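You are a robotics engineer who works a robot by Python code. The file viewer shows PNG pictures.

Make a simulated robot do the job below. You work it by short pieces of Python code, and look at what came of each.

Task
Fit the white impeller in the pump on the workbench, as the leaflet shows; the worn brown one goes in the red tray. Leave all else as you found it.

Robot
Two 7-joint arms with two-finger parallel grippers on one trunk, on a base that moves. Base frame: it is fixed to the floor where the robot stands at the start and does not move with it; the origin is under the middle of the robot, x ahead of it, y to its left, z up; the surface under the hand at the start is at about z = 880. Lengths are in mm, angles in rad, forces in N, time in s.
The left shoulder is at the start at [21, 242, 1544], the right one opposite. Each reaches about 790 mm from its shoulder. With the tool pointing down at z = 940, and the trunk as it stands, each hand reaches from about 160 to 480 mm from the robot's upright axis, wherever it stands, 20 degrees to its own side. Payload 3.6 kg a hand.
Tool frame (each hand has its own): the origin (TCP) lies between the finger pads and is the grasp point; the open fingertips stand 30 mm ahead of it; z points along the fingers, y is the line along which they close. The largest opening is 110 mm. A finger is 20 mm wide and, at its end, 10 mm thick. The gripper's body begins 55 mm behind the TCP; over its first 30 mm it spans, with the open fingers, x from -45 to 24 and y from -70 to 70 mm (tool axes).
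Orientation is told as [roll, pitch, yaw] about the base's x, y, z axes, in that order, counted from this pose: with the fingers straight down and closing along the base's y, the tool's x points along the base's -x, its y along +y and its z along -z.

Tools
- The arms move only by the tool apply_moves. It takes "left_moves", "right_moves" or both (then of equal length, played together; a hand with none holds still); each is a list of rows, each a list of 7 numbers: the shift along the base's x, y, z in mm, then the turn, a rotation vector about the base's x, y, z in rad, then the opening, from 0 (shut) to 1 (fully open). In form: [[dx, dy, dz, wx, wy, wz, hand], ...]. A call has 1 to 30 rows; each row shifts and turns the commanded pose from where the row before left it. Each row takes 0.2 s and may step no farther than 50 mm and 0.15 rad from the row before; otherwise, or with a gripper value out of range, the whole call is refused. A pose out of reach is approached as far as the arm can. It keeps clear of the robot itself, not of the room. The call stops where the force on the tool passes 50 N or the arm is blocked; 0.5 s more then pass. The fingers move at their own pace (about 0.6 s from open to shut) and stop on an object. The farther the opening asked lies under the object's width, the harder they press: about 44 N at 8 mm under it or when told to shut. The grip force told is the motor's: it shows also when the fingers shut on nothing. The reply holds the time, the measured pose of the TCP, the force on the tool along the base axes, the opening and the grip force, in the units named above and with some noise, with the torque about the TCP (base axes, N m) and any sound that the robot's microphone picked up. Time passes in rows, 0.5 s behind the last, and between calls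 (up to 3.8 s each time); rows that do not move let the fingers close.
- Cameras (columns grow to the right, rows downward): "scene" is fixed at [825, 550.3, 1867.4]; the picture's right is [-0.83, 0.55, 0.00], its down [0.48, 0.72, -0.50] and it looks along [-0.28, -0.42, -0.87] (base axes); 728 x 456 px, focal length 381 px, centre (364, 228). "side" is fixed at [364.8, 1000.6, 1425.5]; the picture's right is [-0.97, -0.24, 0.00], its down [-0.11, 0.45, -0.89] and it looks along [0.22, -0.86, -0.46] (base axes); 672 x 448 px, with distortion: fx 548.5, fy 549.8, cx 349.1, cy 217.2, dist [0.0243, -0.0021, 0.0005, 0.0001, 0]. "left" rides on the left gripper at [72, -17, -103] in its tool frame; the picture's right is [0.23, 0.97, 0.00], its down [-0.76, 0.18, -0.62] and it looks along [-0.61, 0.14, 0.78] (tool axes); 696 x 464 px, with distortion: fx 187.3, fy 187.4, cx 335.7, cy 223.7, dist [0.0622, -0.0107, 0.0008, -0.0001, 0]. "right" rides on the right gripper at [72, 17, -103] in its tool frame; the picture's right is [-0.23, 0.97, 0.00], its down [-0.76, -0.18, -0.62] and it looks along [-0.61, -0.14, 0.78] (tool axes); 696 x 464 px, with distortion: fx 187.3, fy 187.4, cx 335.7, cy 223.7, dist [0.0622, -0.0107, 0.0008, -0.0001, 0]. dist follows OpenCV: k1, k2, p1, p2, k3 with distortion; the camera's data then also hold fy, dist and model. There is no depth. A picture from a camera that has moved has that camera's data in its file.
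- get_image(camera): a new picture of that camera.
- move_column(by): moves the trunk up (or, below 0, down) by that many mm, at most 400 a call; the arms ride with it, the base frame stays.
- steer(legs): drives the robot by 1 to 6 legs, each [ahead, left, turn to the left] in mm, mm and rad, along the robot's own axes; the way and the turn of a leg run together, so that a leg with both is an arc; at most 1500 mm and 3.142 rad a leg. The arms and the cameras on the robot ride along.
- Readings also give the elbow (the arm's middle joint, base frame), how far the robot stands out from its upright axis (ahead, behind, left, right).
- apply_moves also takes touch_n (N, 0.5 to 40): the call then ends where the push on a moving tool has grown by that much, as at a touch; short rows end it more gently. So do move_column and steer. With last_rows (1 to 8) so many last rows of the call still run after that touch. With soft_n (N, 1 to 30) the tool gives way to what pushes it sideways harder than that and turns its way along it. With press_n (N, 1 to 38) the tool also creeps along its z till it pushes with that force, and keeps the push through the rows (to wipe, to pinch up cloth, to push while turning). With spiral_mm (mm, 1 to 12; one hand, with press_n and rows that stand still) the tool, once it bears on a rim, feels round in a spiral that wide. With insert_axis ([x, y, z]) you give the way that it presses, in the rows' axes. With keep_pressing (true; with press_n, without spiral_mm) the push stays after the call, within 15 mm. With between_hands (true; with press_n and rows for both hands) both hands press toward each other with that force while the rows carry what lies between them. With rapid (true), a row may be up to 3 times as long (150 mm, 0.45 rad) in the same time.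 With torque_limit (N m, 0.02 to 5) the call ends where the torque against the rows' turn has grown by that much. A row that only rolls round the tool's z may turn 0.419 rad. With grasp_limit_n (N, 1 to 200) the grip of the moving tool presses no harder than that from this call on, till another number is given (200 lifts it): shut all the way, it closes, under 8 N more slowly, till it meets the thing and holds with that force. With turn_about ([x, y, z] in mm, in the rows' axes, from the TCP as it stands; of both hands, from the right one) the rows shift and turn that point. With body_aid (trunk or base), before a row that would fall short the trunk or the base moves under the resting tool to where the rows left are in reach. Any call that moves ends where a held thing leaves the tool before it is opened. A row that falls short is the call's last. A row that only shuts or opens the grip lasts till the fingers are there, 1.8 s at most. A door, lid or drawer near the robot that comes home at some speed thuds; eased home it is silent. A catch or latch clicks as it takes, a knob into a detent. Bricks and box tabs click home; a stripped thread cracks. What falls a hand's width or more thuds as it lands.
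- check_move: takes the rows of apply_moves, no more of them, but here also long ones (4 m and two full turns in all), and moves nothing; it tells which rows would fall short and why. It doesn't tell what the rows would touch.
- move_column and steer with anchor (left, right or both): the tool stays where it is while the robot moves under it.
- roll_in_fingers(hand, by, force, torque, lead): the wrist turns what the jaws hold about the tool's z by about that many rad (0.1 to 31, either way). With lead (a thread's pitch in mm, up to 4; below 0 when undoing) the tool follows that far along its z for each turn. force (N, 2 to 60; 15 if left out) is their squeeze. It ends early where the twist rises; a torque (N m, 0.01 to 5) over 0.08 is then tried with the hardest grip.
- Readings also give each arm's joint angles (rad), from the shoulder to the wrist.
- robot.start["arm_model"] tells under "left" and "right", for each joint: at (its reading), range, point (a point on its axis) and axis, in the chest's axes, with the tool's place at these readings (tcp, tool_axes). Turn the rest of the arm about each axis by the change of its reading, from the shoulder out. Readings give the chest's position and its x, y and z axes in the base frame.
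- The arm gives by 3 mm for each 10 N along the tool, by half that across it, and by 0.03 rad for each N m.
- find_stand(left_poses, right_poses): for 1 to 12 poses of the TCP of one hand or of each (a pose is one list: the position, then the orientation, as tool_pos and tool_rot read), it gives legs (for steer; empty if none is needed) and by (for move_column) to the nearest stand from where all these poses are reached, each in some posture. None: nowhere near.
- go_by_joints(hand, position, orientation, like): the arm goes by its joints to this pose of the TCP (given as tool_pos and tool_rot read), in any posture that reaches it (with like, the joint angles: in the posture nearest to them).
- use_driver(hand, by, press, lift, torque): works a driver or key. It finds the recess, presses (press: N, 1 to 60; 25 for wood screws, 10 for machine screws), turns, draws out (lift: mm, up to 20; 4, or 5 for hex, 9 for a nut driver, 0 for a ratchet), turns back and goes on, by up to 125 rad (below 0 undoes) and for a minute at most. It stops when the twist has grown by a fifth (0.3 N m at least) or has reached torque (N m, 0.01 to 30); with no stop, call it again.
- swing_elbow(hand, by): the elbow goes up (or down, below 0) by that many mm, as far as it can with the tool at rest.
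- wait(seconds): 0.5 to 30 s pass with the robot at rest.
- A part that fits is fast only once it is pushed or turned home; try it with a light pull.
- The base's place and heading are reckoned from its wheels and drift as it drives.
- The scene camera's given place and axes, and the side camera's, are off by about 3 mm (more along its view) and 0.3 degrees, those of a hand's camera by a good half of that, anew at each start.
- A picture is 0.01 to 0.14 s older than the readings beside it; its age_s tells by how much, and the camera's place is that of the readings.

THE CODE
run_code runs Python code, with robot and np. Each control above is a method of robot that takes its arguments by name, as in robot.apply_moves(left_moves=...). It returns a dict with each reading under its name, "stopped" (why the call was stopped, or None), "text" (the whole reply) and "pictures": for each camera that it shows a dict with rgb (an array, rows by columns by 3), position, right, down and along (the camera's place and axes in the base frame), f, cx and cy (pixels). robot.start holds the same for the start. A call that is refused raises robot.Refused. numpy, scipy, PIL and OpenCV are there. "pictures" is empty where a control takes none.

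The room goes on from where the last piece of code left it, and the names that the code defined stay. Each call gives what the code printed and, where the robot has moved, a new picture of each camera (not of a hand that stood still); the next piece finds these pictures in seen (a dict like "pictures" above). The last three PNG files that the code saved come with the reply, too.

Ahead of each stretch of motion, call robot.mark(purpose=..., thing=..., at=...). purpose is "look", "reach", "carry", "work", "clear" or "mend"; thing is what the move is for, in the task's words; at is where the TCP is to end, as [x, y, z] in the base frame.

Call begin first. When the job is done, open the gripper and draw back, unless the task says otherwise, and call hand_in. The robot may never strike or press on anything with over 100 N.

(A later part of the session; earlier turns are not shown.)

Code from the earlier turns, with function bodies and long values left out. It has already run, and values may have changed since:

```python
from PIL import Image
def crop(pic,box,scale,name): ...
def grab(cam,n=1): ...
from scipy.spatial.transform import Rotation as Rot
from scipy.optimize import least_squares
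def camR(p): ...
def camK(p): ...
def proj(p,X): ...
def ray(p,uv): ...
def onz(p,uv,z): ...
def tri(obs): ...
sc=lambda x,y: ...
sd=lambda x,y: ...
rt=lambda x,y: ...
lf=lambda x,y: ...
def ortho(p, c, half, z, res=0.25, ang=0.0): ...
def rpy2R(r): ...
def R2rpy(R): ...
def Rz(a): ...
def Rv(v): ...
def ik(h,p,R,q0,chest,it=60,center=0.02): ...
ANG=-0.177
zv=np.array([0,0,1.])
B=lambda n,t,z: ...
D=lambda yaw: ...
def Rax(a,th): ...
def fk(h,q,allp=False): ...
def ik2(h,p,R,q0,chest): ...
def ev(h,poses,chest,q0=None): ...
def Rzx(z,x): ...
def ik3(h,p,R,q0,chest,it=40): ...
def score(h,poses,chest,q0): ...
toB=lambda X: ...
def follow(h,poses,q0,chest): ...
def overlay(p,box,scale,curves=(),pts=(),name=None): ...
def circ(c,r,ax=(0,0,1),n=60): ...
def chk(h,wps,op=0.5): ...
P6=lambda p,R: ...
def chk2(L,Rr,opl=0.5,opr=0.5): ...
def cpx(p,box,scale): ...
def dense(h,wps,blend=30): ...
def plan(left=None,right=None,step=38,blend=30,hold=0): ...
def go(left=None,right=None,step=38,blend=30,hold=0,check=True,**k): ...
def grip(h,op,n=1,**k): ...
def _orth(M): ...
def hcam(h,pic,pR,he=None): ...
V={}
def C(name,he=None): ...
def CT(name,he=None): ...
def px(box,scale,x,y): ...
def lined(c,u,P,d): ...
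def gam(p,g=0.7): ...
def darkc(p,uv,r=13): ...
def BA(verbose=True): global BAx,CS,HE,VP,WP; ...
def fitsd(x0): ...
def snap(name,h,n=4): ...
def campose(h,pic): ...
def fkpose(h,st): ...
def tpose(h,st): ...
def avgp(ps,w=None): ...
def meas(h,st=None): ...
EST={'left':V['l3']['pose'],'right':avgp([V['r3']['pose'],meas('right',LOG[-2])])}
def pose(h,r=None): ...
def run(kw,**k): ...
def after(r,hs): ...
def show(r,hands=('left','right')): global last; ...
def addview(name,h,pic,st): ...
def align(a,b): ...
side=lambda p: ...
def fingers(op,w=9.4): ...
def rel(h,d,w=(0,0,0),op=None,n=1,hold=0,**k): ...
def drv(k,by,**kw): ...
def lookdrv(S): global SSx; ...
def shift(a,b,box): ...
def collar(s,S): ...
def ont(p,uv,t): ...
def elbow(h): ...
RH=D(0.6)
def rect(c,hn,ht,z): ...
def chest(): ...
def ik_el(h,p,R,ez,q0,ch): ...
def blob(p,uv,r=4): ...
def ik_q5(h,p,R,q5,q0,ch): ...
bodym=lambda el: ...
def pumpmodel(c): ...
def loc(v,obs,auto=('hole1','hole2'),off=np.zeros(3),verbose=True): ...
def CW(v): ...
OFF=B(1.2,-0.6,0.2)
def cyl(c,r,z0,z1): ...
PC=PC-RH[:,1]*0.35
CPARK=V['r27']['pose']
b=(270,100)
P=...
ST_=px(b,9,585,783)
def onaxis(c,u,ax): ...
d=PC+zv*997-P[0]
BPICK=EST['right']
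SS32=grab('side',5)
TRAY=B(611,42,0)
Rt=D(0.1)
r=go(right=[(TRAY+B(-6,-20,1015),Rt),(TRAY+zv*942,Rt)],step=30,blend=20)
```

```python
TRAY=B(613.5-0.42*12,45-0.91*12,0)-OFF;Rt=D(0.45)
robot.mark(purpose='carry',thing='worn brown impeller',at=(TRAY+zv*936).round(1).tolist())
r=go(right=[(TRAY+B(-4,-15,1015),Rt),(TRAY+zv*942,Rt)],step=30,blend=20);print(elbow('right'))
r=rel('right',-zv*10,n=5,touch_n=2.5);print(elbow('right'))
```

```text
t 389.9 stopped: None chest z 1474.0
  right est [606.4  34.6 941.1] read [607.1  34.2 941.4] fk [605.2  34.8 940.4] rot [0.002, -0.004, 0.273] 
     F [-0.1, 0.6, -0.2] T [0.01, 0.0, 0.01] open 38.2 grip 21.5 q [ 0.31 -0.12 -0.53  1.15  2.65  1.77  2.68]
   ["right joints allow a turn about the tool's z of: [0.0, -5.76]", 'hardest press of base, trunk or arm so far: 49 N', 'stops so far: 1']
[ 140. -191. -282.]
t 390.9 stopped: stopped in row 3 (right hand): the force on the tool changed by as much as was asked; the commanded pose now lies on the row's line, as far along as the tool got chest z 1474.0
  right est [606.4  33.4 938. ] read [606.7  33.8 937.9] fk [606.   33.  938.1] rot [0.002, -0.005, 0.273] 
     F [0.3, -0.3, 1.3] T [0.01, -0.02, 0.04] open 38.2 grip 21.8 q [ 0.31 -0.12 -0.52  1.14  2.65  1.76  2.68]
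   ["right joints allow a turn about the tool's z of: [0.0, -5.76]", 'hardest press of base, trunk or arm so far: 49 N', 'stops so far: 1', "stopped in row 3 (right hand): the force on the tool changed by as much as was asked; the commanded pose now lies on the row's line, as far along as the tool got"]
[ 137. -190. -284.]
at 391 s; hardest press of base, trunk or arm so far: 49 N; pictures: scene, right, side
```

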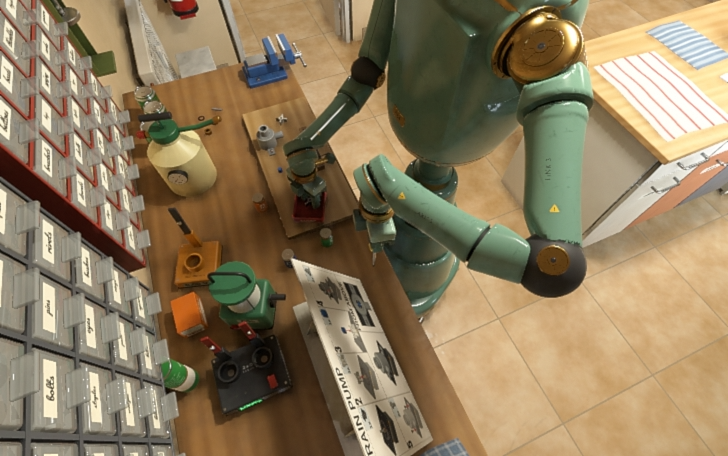

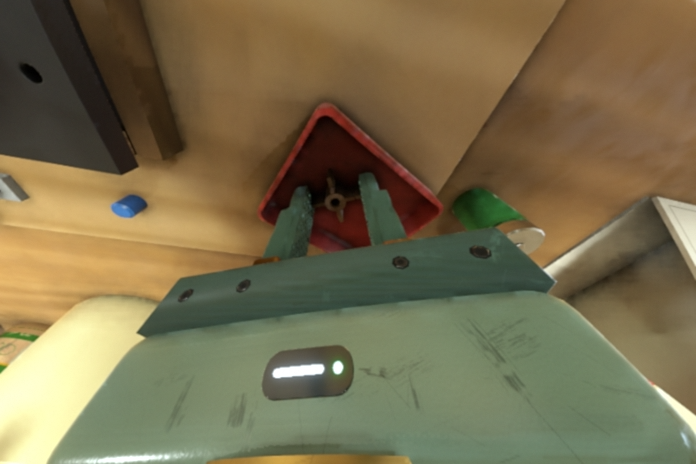

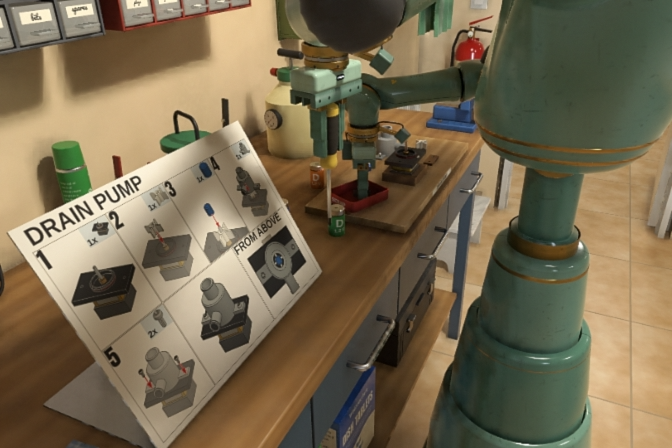

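```python
p,R=EST['right']
robot.mark(purpose='clear',thing='worn brown impeller',at=(p+zv*100).round(1).tolist())
r=grip('right',0.41)
WI=B(587.2,-331.2,0);RWI=D(1.11)
robot.mark(purpose='reach',thing='white impeller',at=(WI+zv*933).round(1).tolist())
r=go(right=[(p+zv*112,R,0.41),(WI-OFF+B(-3,8,1042),RWI,0.45),(WI-OFF+zv*960,RWI,0.45)],step=36,blend=26)
snap('r33','right',6)
def impm(c,a,z,r=19.5,w=1.3):
    out=[circ(c*[1,1,0]+zv*z,7.5),circ(c*[1,1,0]+zv*z,3.3)]
    for k in range(4):
        u=Rz(ANG+a+k*np.pi/2);out.append(np.array([c*[1,1,0]+u@[x,y,z] for x,y in[(7.4,w),(r,w),(r,-w),(7.4,-w)]]))
    return out
overlay(gam(C('r33')),(300,145,375,215),14,impm(WI-OFF,-0.46,918),name='a.png');crop(gam(C('r33')),(300,145,375,215),14,'b.png')
```

```text
t 391.5 stopped: None chest z 1474.0
  right est [606.3  33.4 937.9] read [605.8  33.7 937.4] fk [606.5  33.  937.8] rot [0.002, -0.004, 0.273] 
     F [0.3, 0.5, 0.2] T [-0.02, 0.02, 0.01] open 45.1 grip 0.1 q [ 0.32 -0.12 -0.52  1.14  2.65  1.75  2.68]
   ["right joints allow a turn about the tool's z of: [0.0, -5.76]", 'hardest press of base, trunk or arm so far: 49 N', 'stops so far: 1']
t 395.9 stopped: None chest z 1474.3
  right est [ 587.4 -331.5  959.5] read [ 587.8 -332.   958.8] fk [ 587.8 -331.6  959.9] rot [-0.002, 0.005, 0.936] 
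     F [-0.2, -0.6, 0.2] T [0.03, -0.04, 0.03] open 48.2 grip 0.0 q [0.21 0.09 0.46 1.36 2.51 1.92 0.95]
   ["right joints allow a turn about the tool's z of: [2.443, -4.189]", 'hardest press of base, trunk or arm so far: 49 N', 'stops so far: 1']
at 396 s; hardest press of base, trunk or arm so far: 49 N; pictures: scene, right, side, a.png, b.png
```

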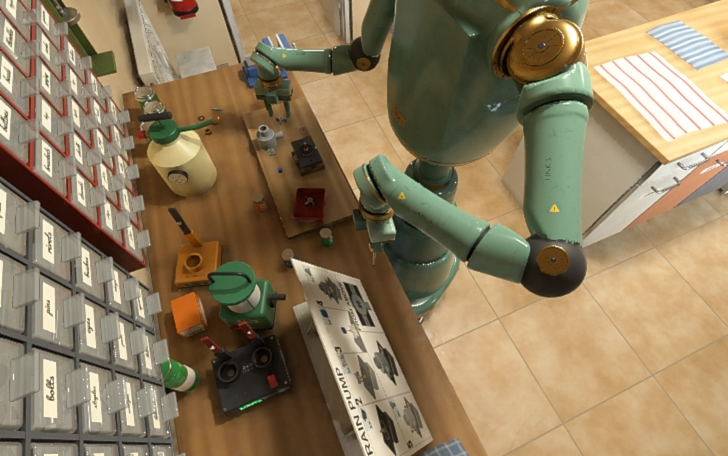

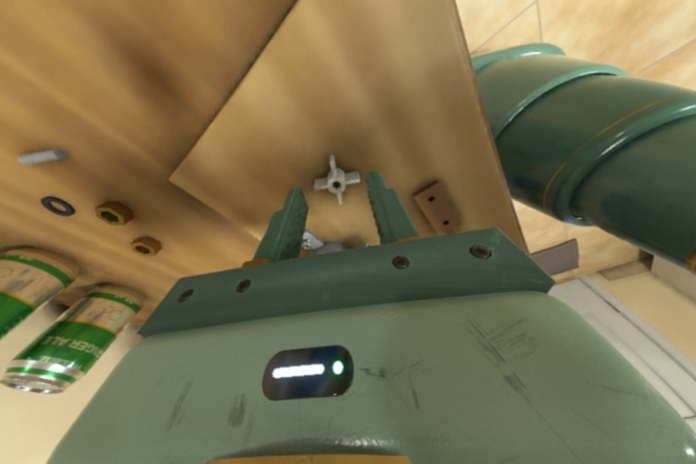

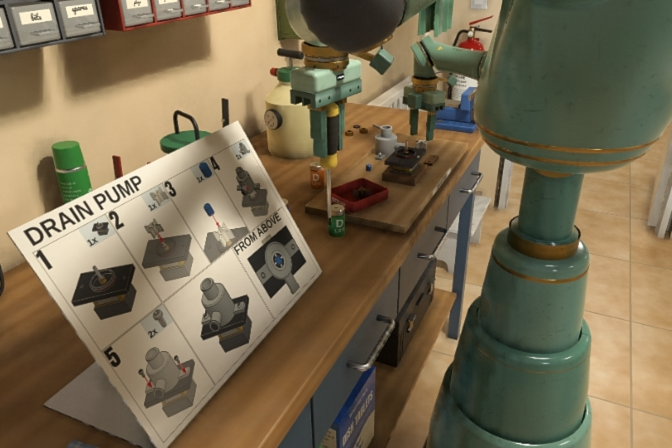

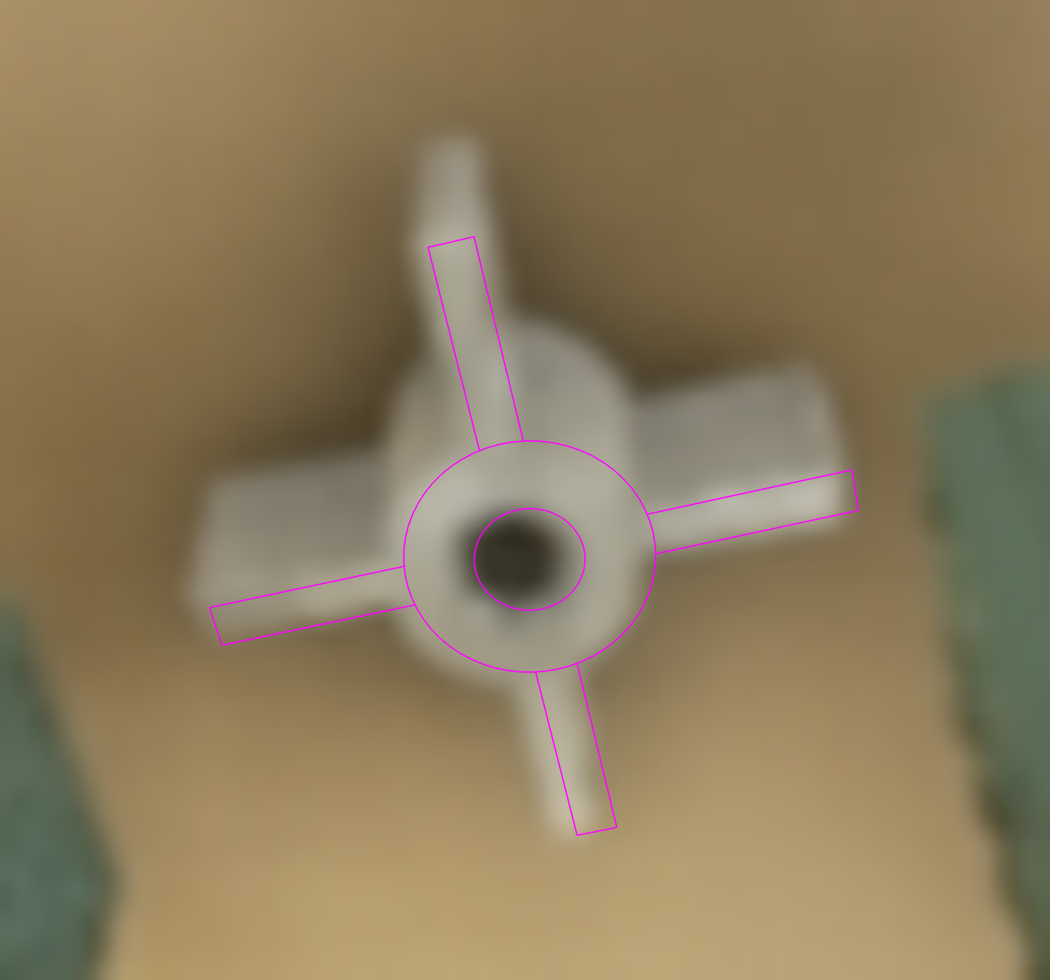

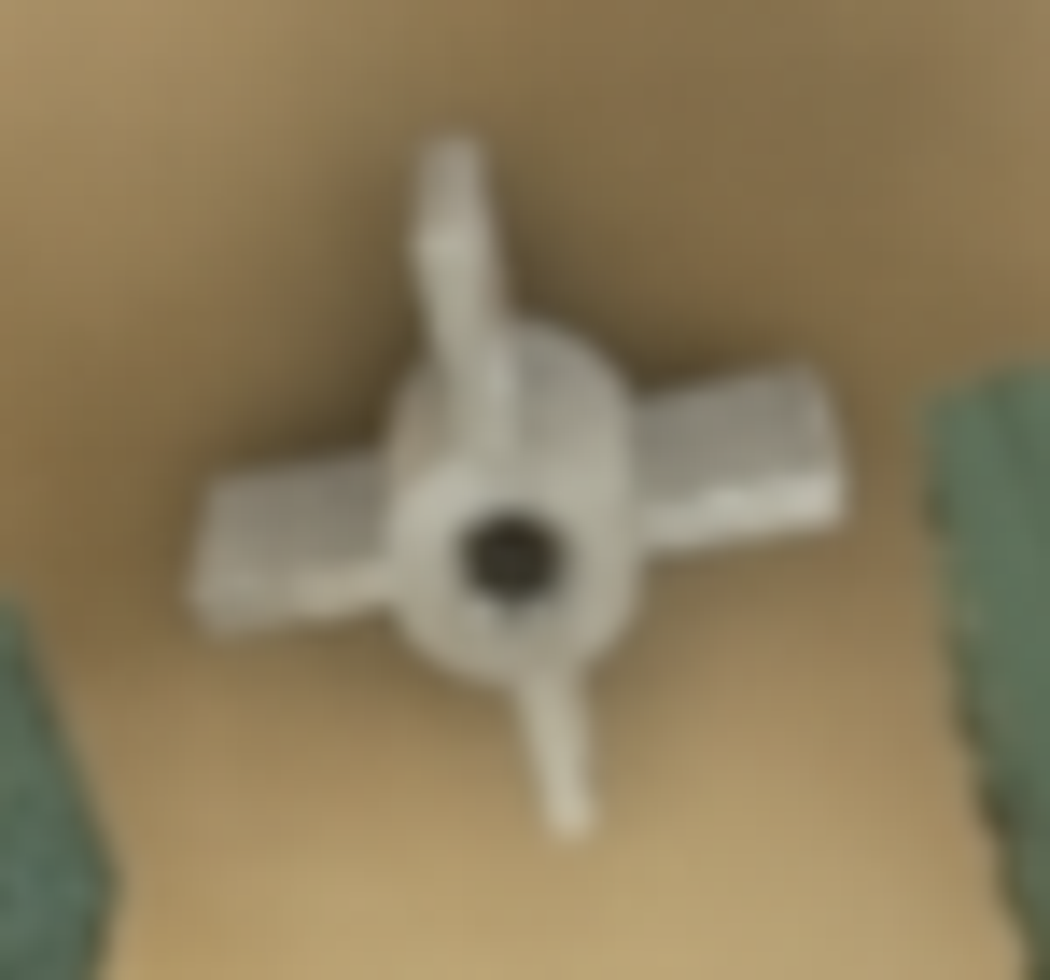

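```python
b=(300,145);c=C('r33');p,R=V['r33']['pose']
X=onz(c,px(b,14,514,565),918);A1=onz(c,px(b,14,195,617),918);A2=onz(c,px(b,14,846,501),918);A3=onz(c,px(b,14,442,232),918);A4=onz(c,px(b,14,575,843),918)
print(toB(X),toB((A1+A2)/2),toB((A3+A4)/2),np.linalg.norm(A1-A2))
yv=(A2-A1)/np.linalg.norm(A2-A1);xv=(A3-A4)/np.linalg.norm(A3-A4);xv=xv+np.cross(yv,-zv)
RWI=Rzx(-zv,xv);X=(X+(A1+A2)/2+(A3+A4)/2)/3
d=X*[1,1,0]+zv*933.8-p;w=Rot.from_matrix(RWI@R.T).as_rotvec();print(toB(d),w)
r=rel('right',d,w,op=0.41,n=3);snap('r34','right',4)
r=grip('right',0.0,3,grasp_limit_n=30);snap('r35','right',5);WPICK=EST['right']
Image.fromarray(np.hstack([overlay(gam(CT(v),0.6),(303,160,368,230),8,[circ([0,0,15.5],7.5)]) for v in('r31','r34','r35')])).save('a.png')
```

```text
[ 586.918 -330.903  918.   ] [ 586.664 -331.082  918.   ] [ 586.828 -331.024  918.   ] 39.442907321231694
[ -0.758   0.649 -25.941] [ 0.004 -0.    -0.034]
t 397.0 stopped: None chest z 1474.3
  right est [ 586.5 -330.5  933.8] read [ 586.1 -329.6  934.4] fk [ 586.1 -329.9  934.4] rot [0.0, 0.002, 0.904] 
     F [1.6, -1.0, -0.2] T [0.04, 0.01, 0.0] open 44.9 grip 0.0 q [0.23 0.06 0.5  1.26 2.53 1.79 1.  ]
   ["right joints allow a turn about the tool's z of: [2.443, -4.189]", 'hardest press of base, trunk or arm so far: 49 N', 'stops so far: 1']
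t 398.7 stopped: None chest z 1474.3
  right est [ 586.3 -330.5  933.9] read [ 585.8 -330.1  934.4] fk [ 585.9 -330.7  934.5] rot [-0.001, 0.003, 0.907] 
     F [-0.3, -0.6, -0.3] T [-0.02, -0.01, 0.0] open 38.2 grip 27.8 q [0.23 0.07 0.5  1.26 2.53 1.79 1.  ]
   ["right joints allow a turn about the tool's z of: [2.443, -4.189]", 'hardest press of base, trunk or arm so far: 49 N', 'stops so far: 1']
at 399 s; hardest press of base, trunk or arm so far: 49 N; pictures: scene, right, side, a.png
```

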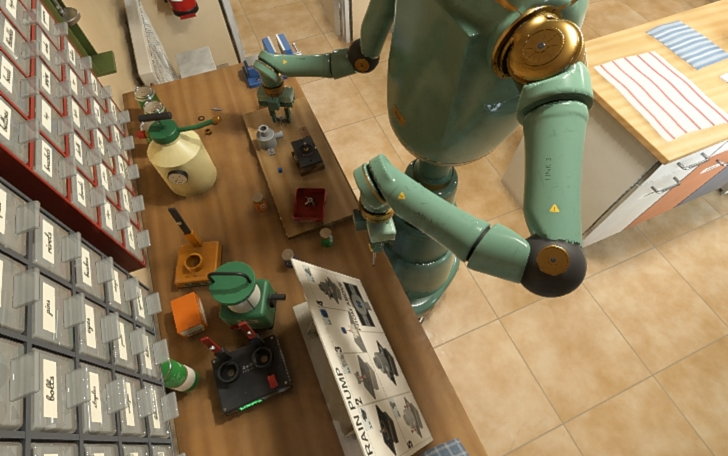

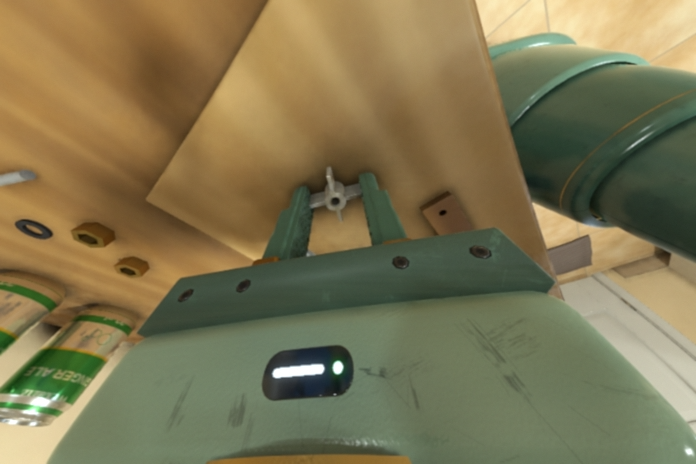

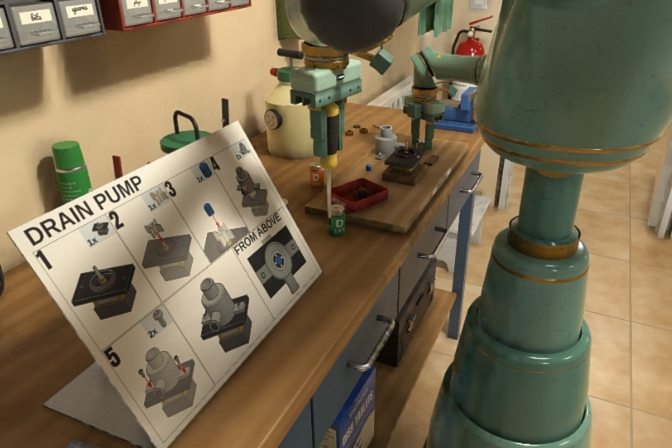

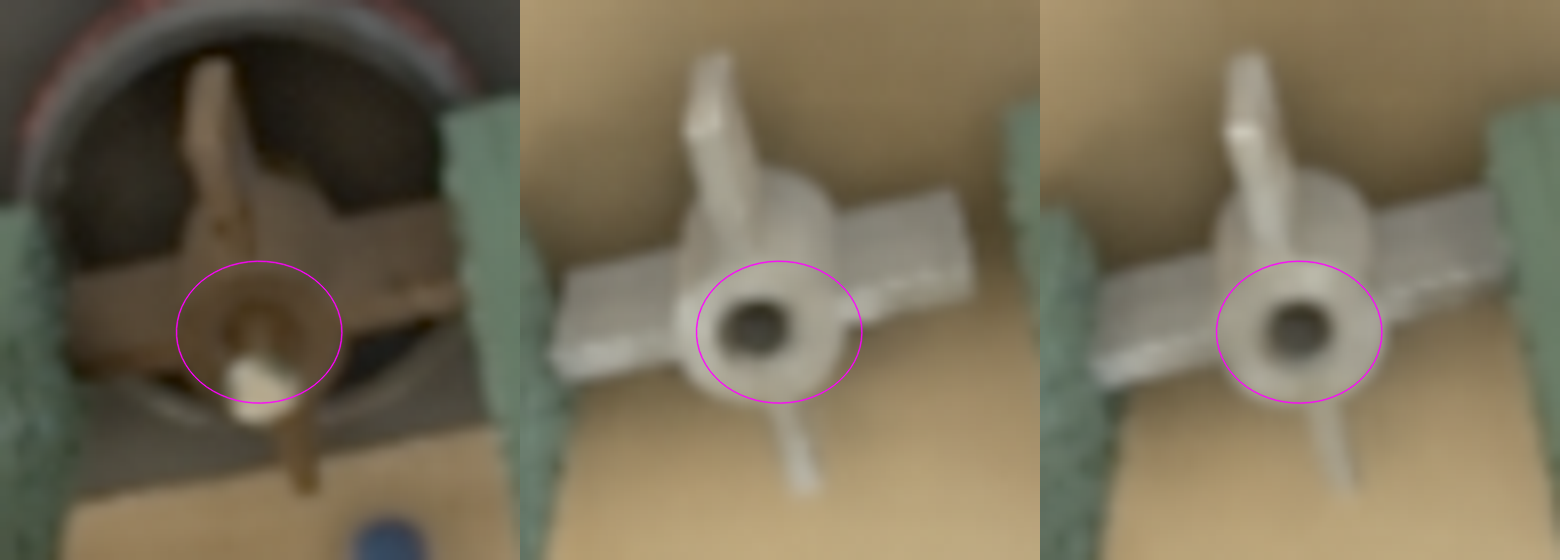

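```python
p,R=EST['right'];RI=D(np.pi/2)
robot.mark(purpose='carry',thing='white impeller',at=(PC+zv*998).round(1).tolist())
OFF=B(0.9,-0.6,0)
r=go(right=[(p+B(-5,10,105),D(1.15)),(PC-OFF+B(0,-8,1046),RI),(PC-OFF+zv*1030,RI)],step=32,blend=14,hold=1)
snap('r36','right',6);SS36=grab('side',5);print(elbow('right'))
crop(gam(C('r36'),0.6),(280,100,400,230),8,'a.png');crop(gam(side(SS36)),(385,120,430,170),20,'c.png')
```

```text
t 401.5 stopped: None chest z 1474.2
  right est [ 559.5 -120.6 1029.3] read [ 559.6 -120.1 1029.1] fk [ 558.7 -120.4 1029.1] rot [-0.001, 0.0, 1.387] 
     F [0.7, -0.7, -0.3] T [0.01, -0.02, 0.02] open 38.2 grip 28.4 q [ 0.03  0.02 -0.14  1.85  2.27  2.38  0.83]
   ["right joints allow a turn about the tool's z of: [0.349, -4.363]", 'hardest press of base, trunk or arm so far: 49 N', 'stops so far: 1']
[  58. -244. -309.]
at 401 s; hardest press of base, trunk or arm so far: 49 N; pictures: scene, right, side, a.png, c.png
```

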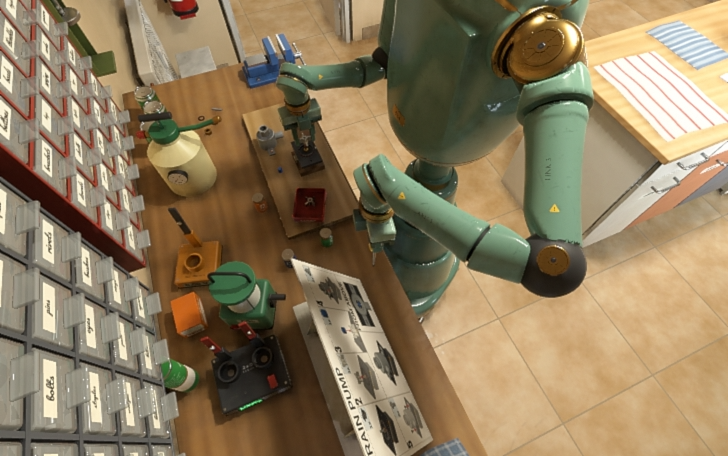

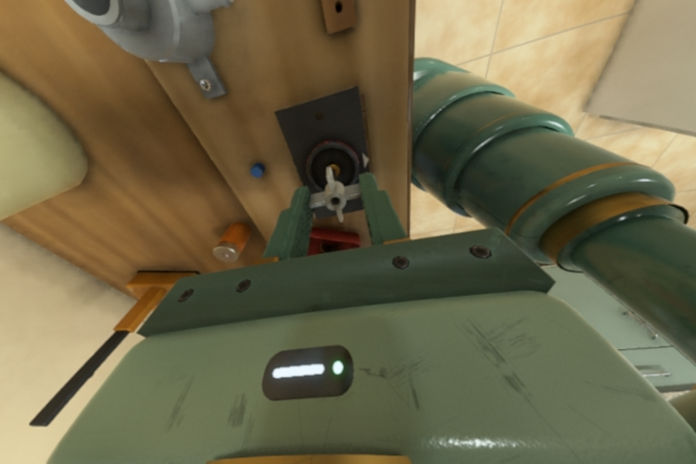

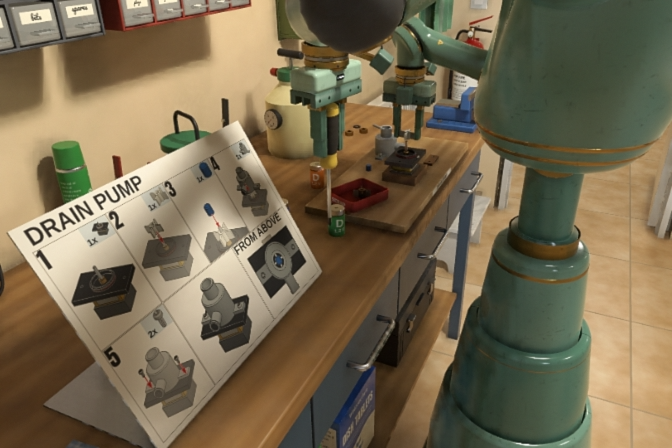

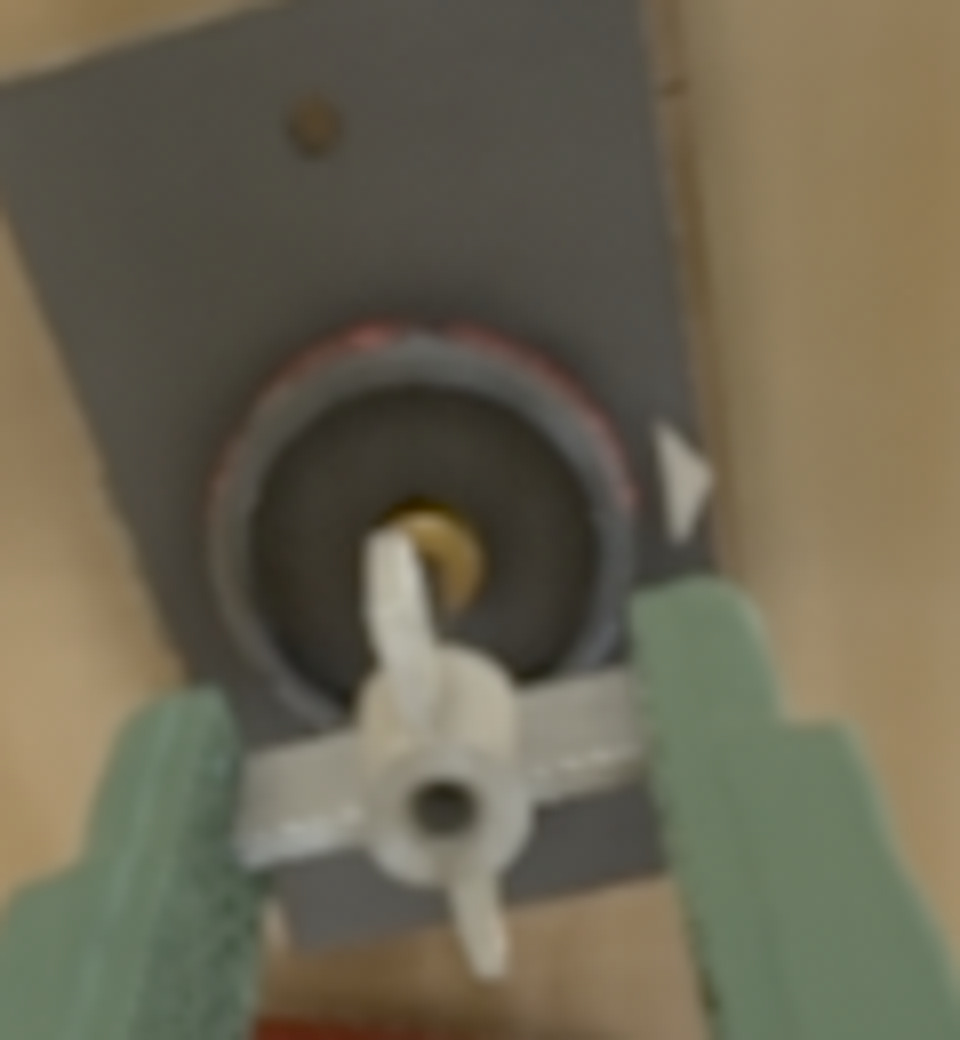

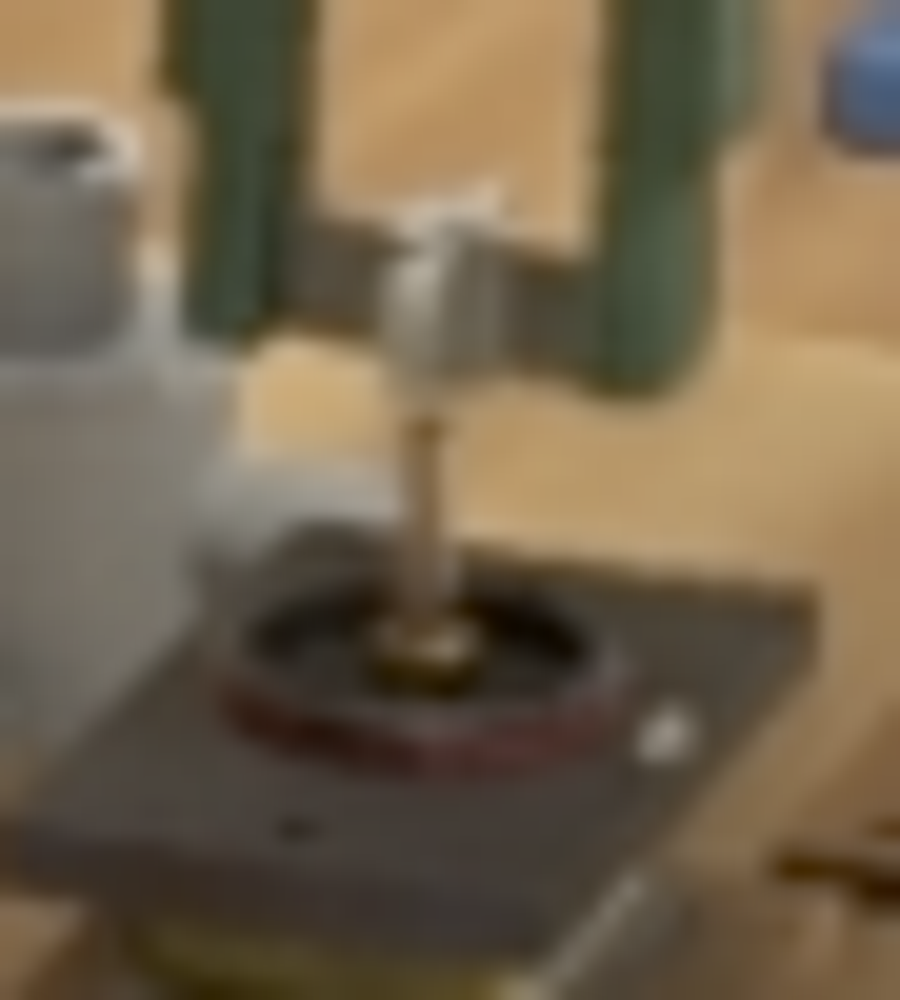

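```python
from scipy.ndimage import map_coordinates,gaussian_filter
def ringfit(v,c0=None,z=959.5,r0=20.5):
    # centre of the dark well inside the ring, from its visible arc, in the view's own frame
    c=C(v);g=c['rgbf'].mean(-1);ctr=(PC-OFF)*[1,1,0] if c0 is None else c0;xh=V[v]['pose'][1][:,0];a0=np.arctan2(xh[1],xh[0])
    for it in range(2):
        pts_=[]
        for a in a0+np.linspace(-1.5,1.5,41):
            rr=np.arange(r0-3,r0+3,0.1);dv=np.array([np.cos(a),np.sin(a),0]);uv=proj(c,ctr+zv*z+rr[:,None]*dv)
            pr=np.gradient(map_coordinates(g,[uv[:,1],uv[:,0]],order=3));w=np.clip(pr-0.5*pr.max(),0,None);pts_.append(ctr+dv*(w@rr)/w.sum())
        pts_=np.array(pts_);s=least_squares(lambda x:np.linalg.norm(pts_[:,:2]-x[:2],axis=1)-x[2],[*ctr[:2],r0],loss='soft_l1',f_scale=0.2);ctr=np.array([*s.x[:2],0])
    p,R=V[v]['pose'];return R.T@(ctr+zv*z-p),s.x[2]
for v in ['r29','r31','r32','r36','r25','r26','r23']:print(v,ringfit(v,z=962))
b=(280,100)
P=loc('r36',{'thrR':px(b,8,316,124),'triR':px(b,8,657,415),'triL':px(b,8,680,551),'triT':px(b,8,716,477),'plateBL':px(b,8,295,952)},auto=(),off=OFF)
print(toB(PC-P[0]))
```

```text
r29 (array([ 0.88 ,  0.032, 65.878]), np.float64(20.55502199462654))
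r31 (array([-0.204, -0.265, 35.518]), np.float64(21.826794110635916))
r32 (array([-0.321,  0.298, 71.683]), np.float64(20.969715347035606))
r36 (array([ 1.588, -1.943, 67.412]), np.float64(21.023302004648887))
r25 (array([-1.448,  0.013, 52.956]), np.float64(22.30673133850871))
r26 (array([-0.987,  0.099, 68.269]), np.float64(21.812650792580833))
r23 (array([ 0.188,  0.412, 80.465]), np.float64(21.51090085748591))
r36 world [ 560.31 -119.16 1028.31] [ 0.001 -0.     1.386] offset [ 0.81  1.43 -1.1 ] res [ 0.8  0.2  0.1  0.4 -0.6 -0.2 -0.2 -1.5 -0.1 -0. ]
[    1.32     -2.957 -1028.314]
at 401 s; hardest press of base, trunk or arm so far: 49 N; pictures: none, as the robot has not moved
```

```python
r=rel('right',B(2.1,-2.0,-2.5),hold=1);snap('r37','right',5)
e,_=ringfit('r37',z=962);e=e-[-0.3,0.2,0];print(e)
if np.linalg.norm(e[:2])<1.0:
    robot.mark(purpose='work',thing='white impeller',at=(PC+zv*998).round(1).tolist())
    dl=EST['right'][1]@np.array([e[0],e[1],0])
    r=run({'right_moves':[[float(dl[0]),float(dl[1]),-1.5,0,0,0,0.0]]+[[0,0,-2,0,0,0,0.0]]*4+[[0,0,-3,0,0,0,0.0]]*8},touch_n=7)
    snap('r38','right',5);v='r38'
else: v='r37'
SS38=grab('side',5)
crop(gam(C(v),0.6),(280,110,400,240),8,'a.png');crop(gam(side(SS38)),(385,120,430,170),20,'c.png')
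```

```text
t 402.0 stopped: None chest z 1474.2
  right est [ 561.6 -122.8 1026.7] read [ 561.7 -123.4 1026.5] fk [ 561.2 -123.5 1026. ] rot [0.001, -0.002, 1.387] 
     F [0.1, -0.4, -1.0] T [0.03, 0.03, -0.03] open 38.2 grip 27.3 q [ 0.03  0.01 -0.13  1.83  2.28  2.36  0.83]
   ["right joints allow a turn about the tool's z of: [0.349, -4.363]", 'hardest press of base, trunk or arm so far: 49 N', 'stops so far: 1']
[-0.677 -0.012 64.73 ]
t 404.9 stopped: None chest z 1474.3
  right est [ 561.6 -122.   994.1] read [ 561.8 -121.9  996.3] fk [ 561.4 -121.4  996.3] rot [0.001, 0.0, 1.387] 
     F [-1.0, -0.9, 2.6] T [0.02, 0.07, 0.0] open 38.0 grip 28.1 q [ 0.02 -0.05 -0.07  1.74  2.33  2.18  0.88]
   ["right joints allow a turn about the tool's z of: [0.0, -4.363]", 'hardest press of base, trunk or arm so far: 49 N', 'stops so far: 1']
at 405 s; hardest press of base, trunk or arm so far: 49 N; pictures: scene, right, side, a.png, c.png
```

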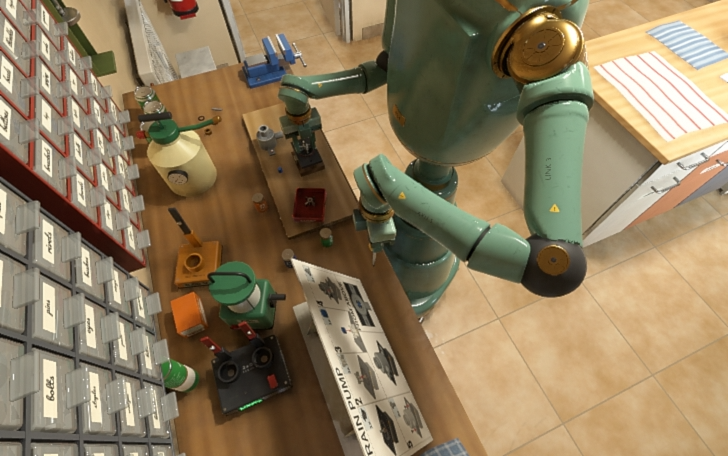

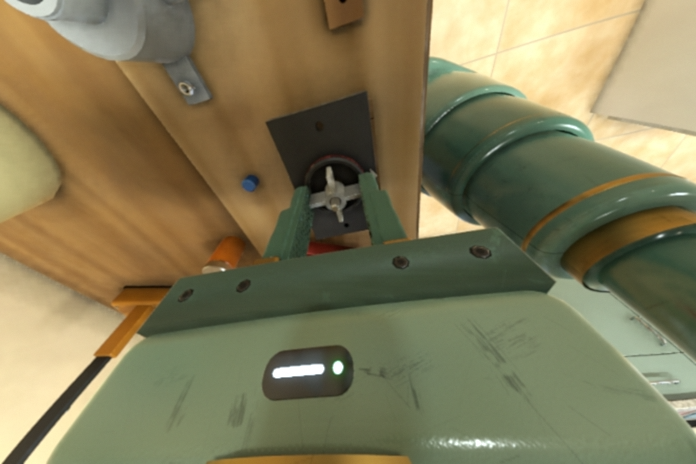

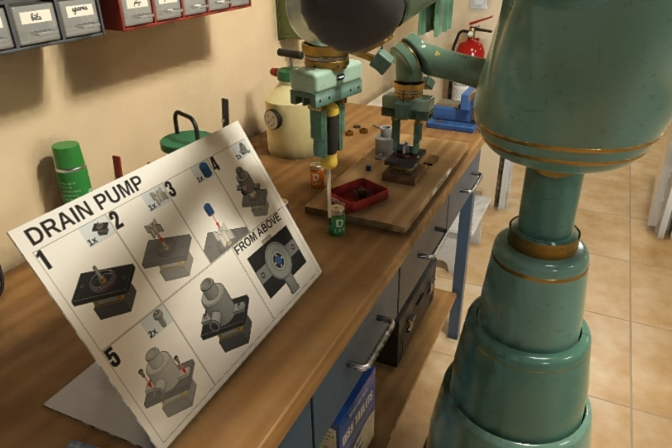

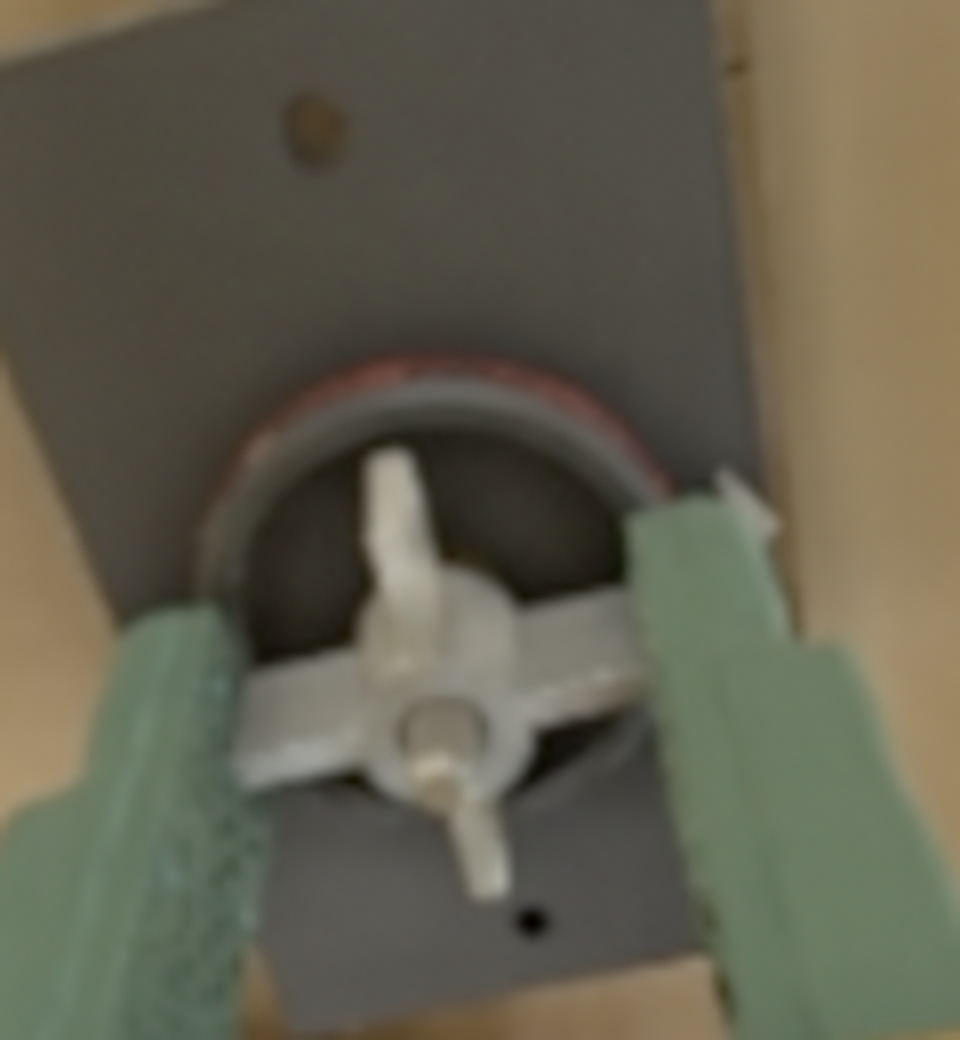

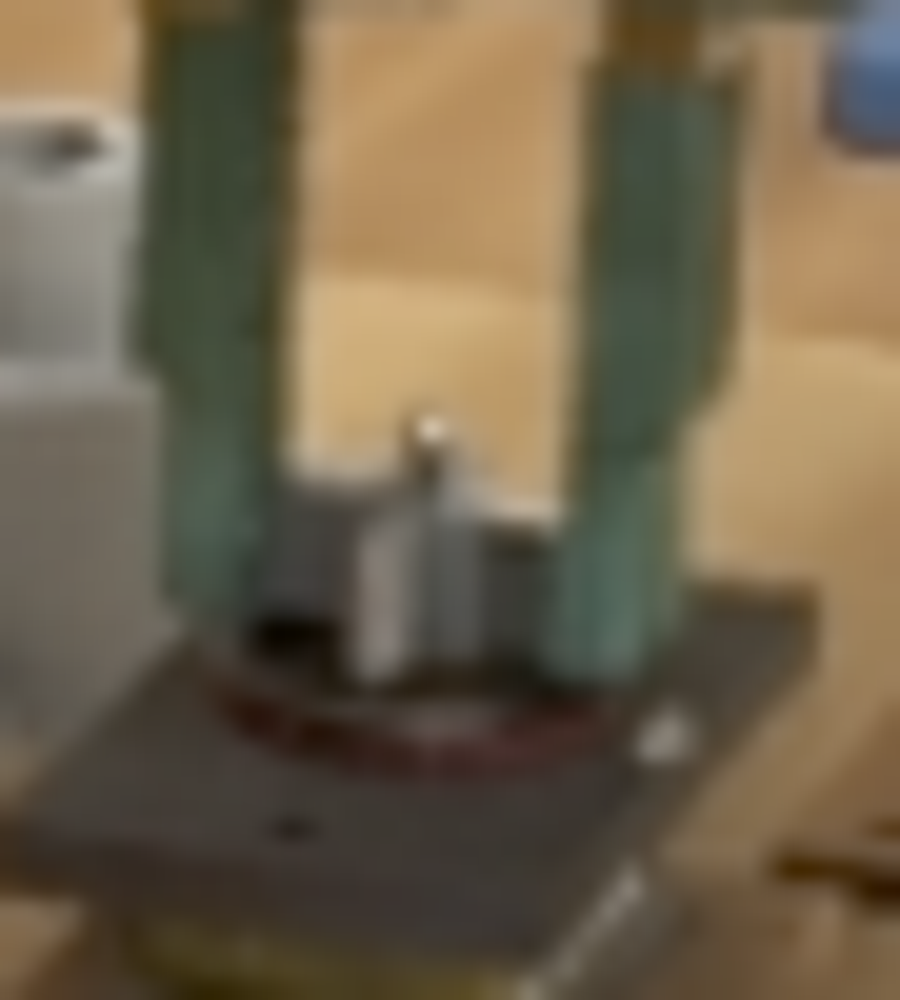

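```python
r=grip('right',0.0,4,press_n=10);snap('r39','right',5);SS39=grab('side',5)
print(shift(SS38,SS39,(394,125,421,150)),elbow('right'))
Image.fromarray(np.hstack([overlay(gam(CT(v),0.6),(303,150,368,230),8) for v in('r31','r38','r39')])).save('a.png')
```

```text
t 405.9 stopped: None chest z 1473.9
  right est [ 561.8 -121.5  995.4] read [ 562.  -121.7  995.9] fk [ 561.6 -121.2  995. ] rot [0.001, 0.002, 1.387] 
     F [-1.5, -1.2, 9.7] T [-0.07, 0.1, 0.04] open 38.0 grip 27.3 q [ 0.02 -0.05 -0.07  1.74  2.32  2.18  0.88]
   ["right joints allow a turn about the tool's z of: [0.0, -4.363]", 'hardest press of base, trunk or arm so far: 49 N', 'stops so far: 1']
[-0.081 -0.017] [  53. -224. -310.]
at 406 s; hardest press of base, trunk or arm so far: 49 N; pictures: scene, side, a.png
```

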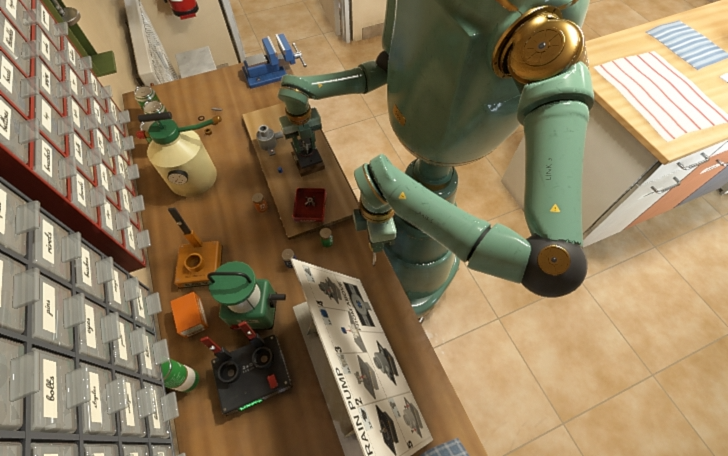

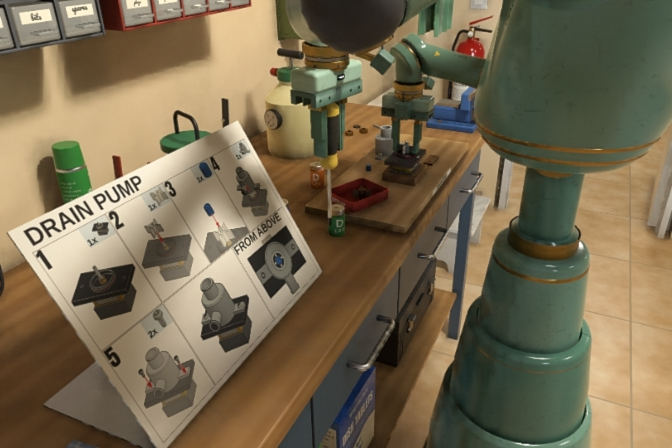

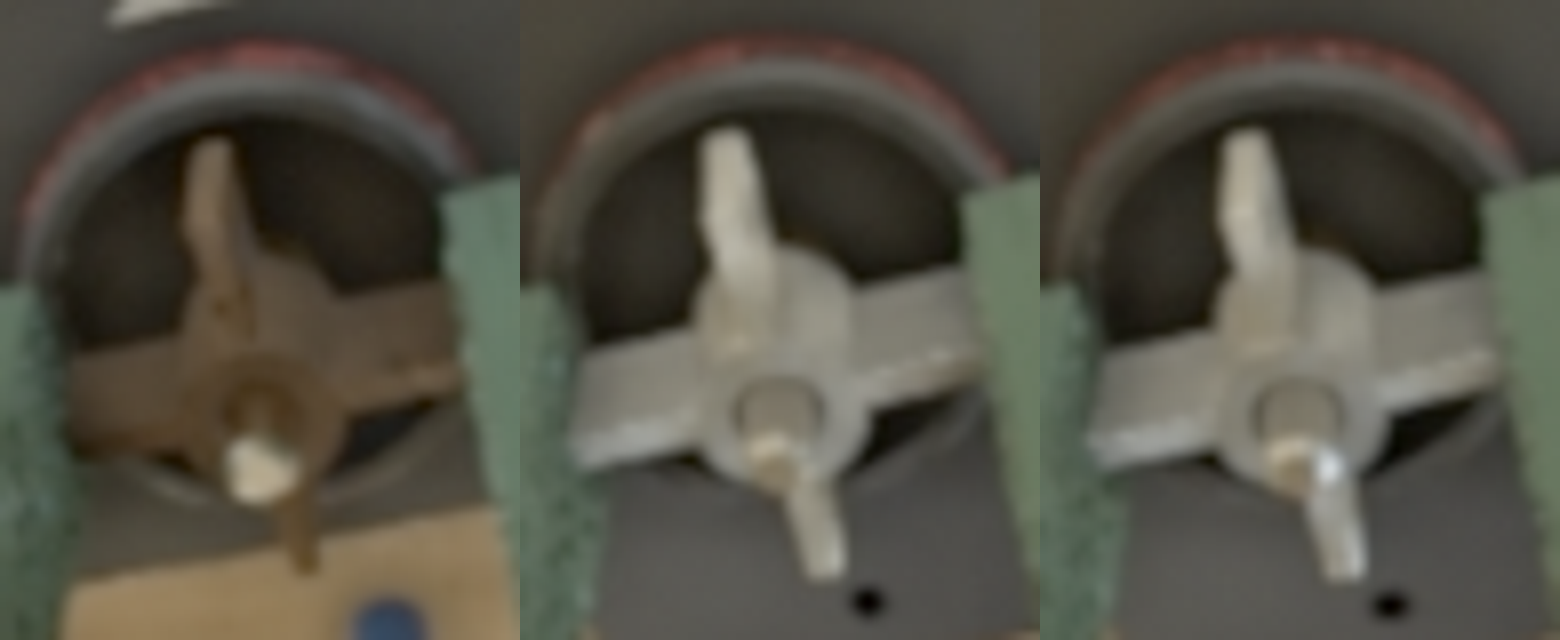

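```python
robot.mark(purpose='clear',thing='white impeller',at=(PC+zv*1040).round(1).tolist())
r=rel('right',zv*1.5,op=0.42,hold=2);EST['right']=meas('right');p,R=EST['right']
robot.mark(purpose='reach',thing='blue cap',at=CPARK[0].round(1).tolist())
r=go(right=[(p*[1,1,0]+zv*1048,R,0.42),(CPARK[0]+B(-3,0,108),RH,0.24),(CPARK[0]+zv*20,RH,0.24)],step=30,blend=14,hold=1)
snap('r40','right',5);SS40=grab('side',4)
overlay(gam(C('r40'),0.6),(305,150,365,215),14,cyl(CPARK[0],7,900,916),name='a.png');crop(gam(side(SS40)),(355,120,430,185),14,'c.png')
```

```text
t 406.6 stopped: None chest z 1475.0
  right est [ 561.8 -121.3  996.2] read [ 561.5 -120.4  992.7] fk [ 561.6 -121.1  994.2] rot [0.003, 0.002, 1.397] 
     F [-0.9, 0.4, 0.3] T [-0.02, 0.01, -0.01] open 45.9 grip 0.1 q [ 0.02 -0.06 -0.07  1.73  2.33  2.17  0.87]
   ["right joints allow a turn about the tool's z of: [0.0, -4.363]", 'hardest press of base, trunk or arm so far: 49 N', 'stops so far: 1']
t 410.6 stopped: None chest z 1474.8
  right est [ 654.1 -122.8  954.1] read [ 654.5 -122.6  953.6] fk [ 653.8 -123.5  955. ] rot [0.004, -0.004, 0.421] 
     F [-0.9, -0.2, 0.4] T [0.01, 0.0, 0.02] open 27.9 grip 0.1 q [ 0.33 -0.16  0.12  1.2   2.38  1.82  1.92]
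   ["right joints allow a turn about the tool's z of: [0.0, -5.236]", 'hardest press of base, trunk or arm so far: 49 N', 'stops so far: 1']
at 411 s; hardest press of base, trunk or arm so far: 49 N; pictures: scene, right, side, a.png, c.png
```

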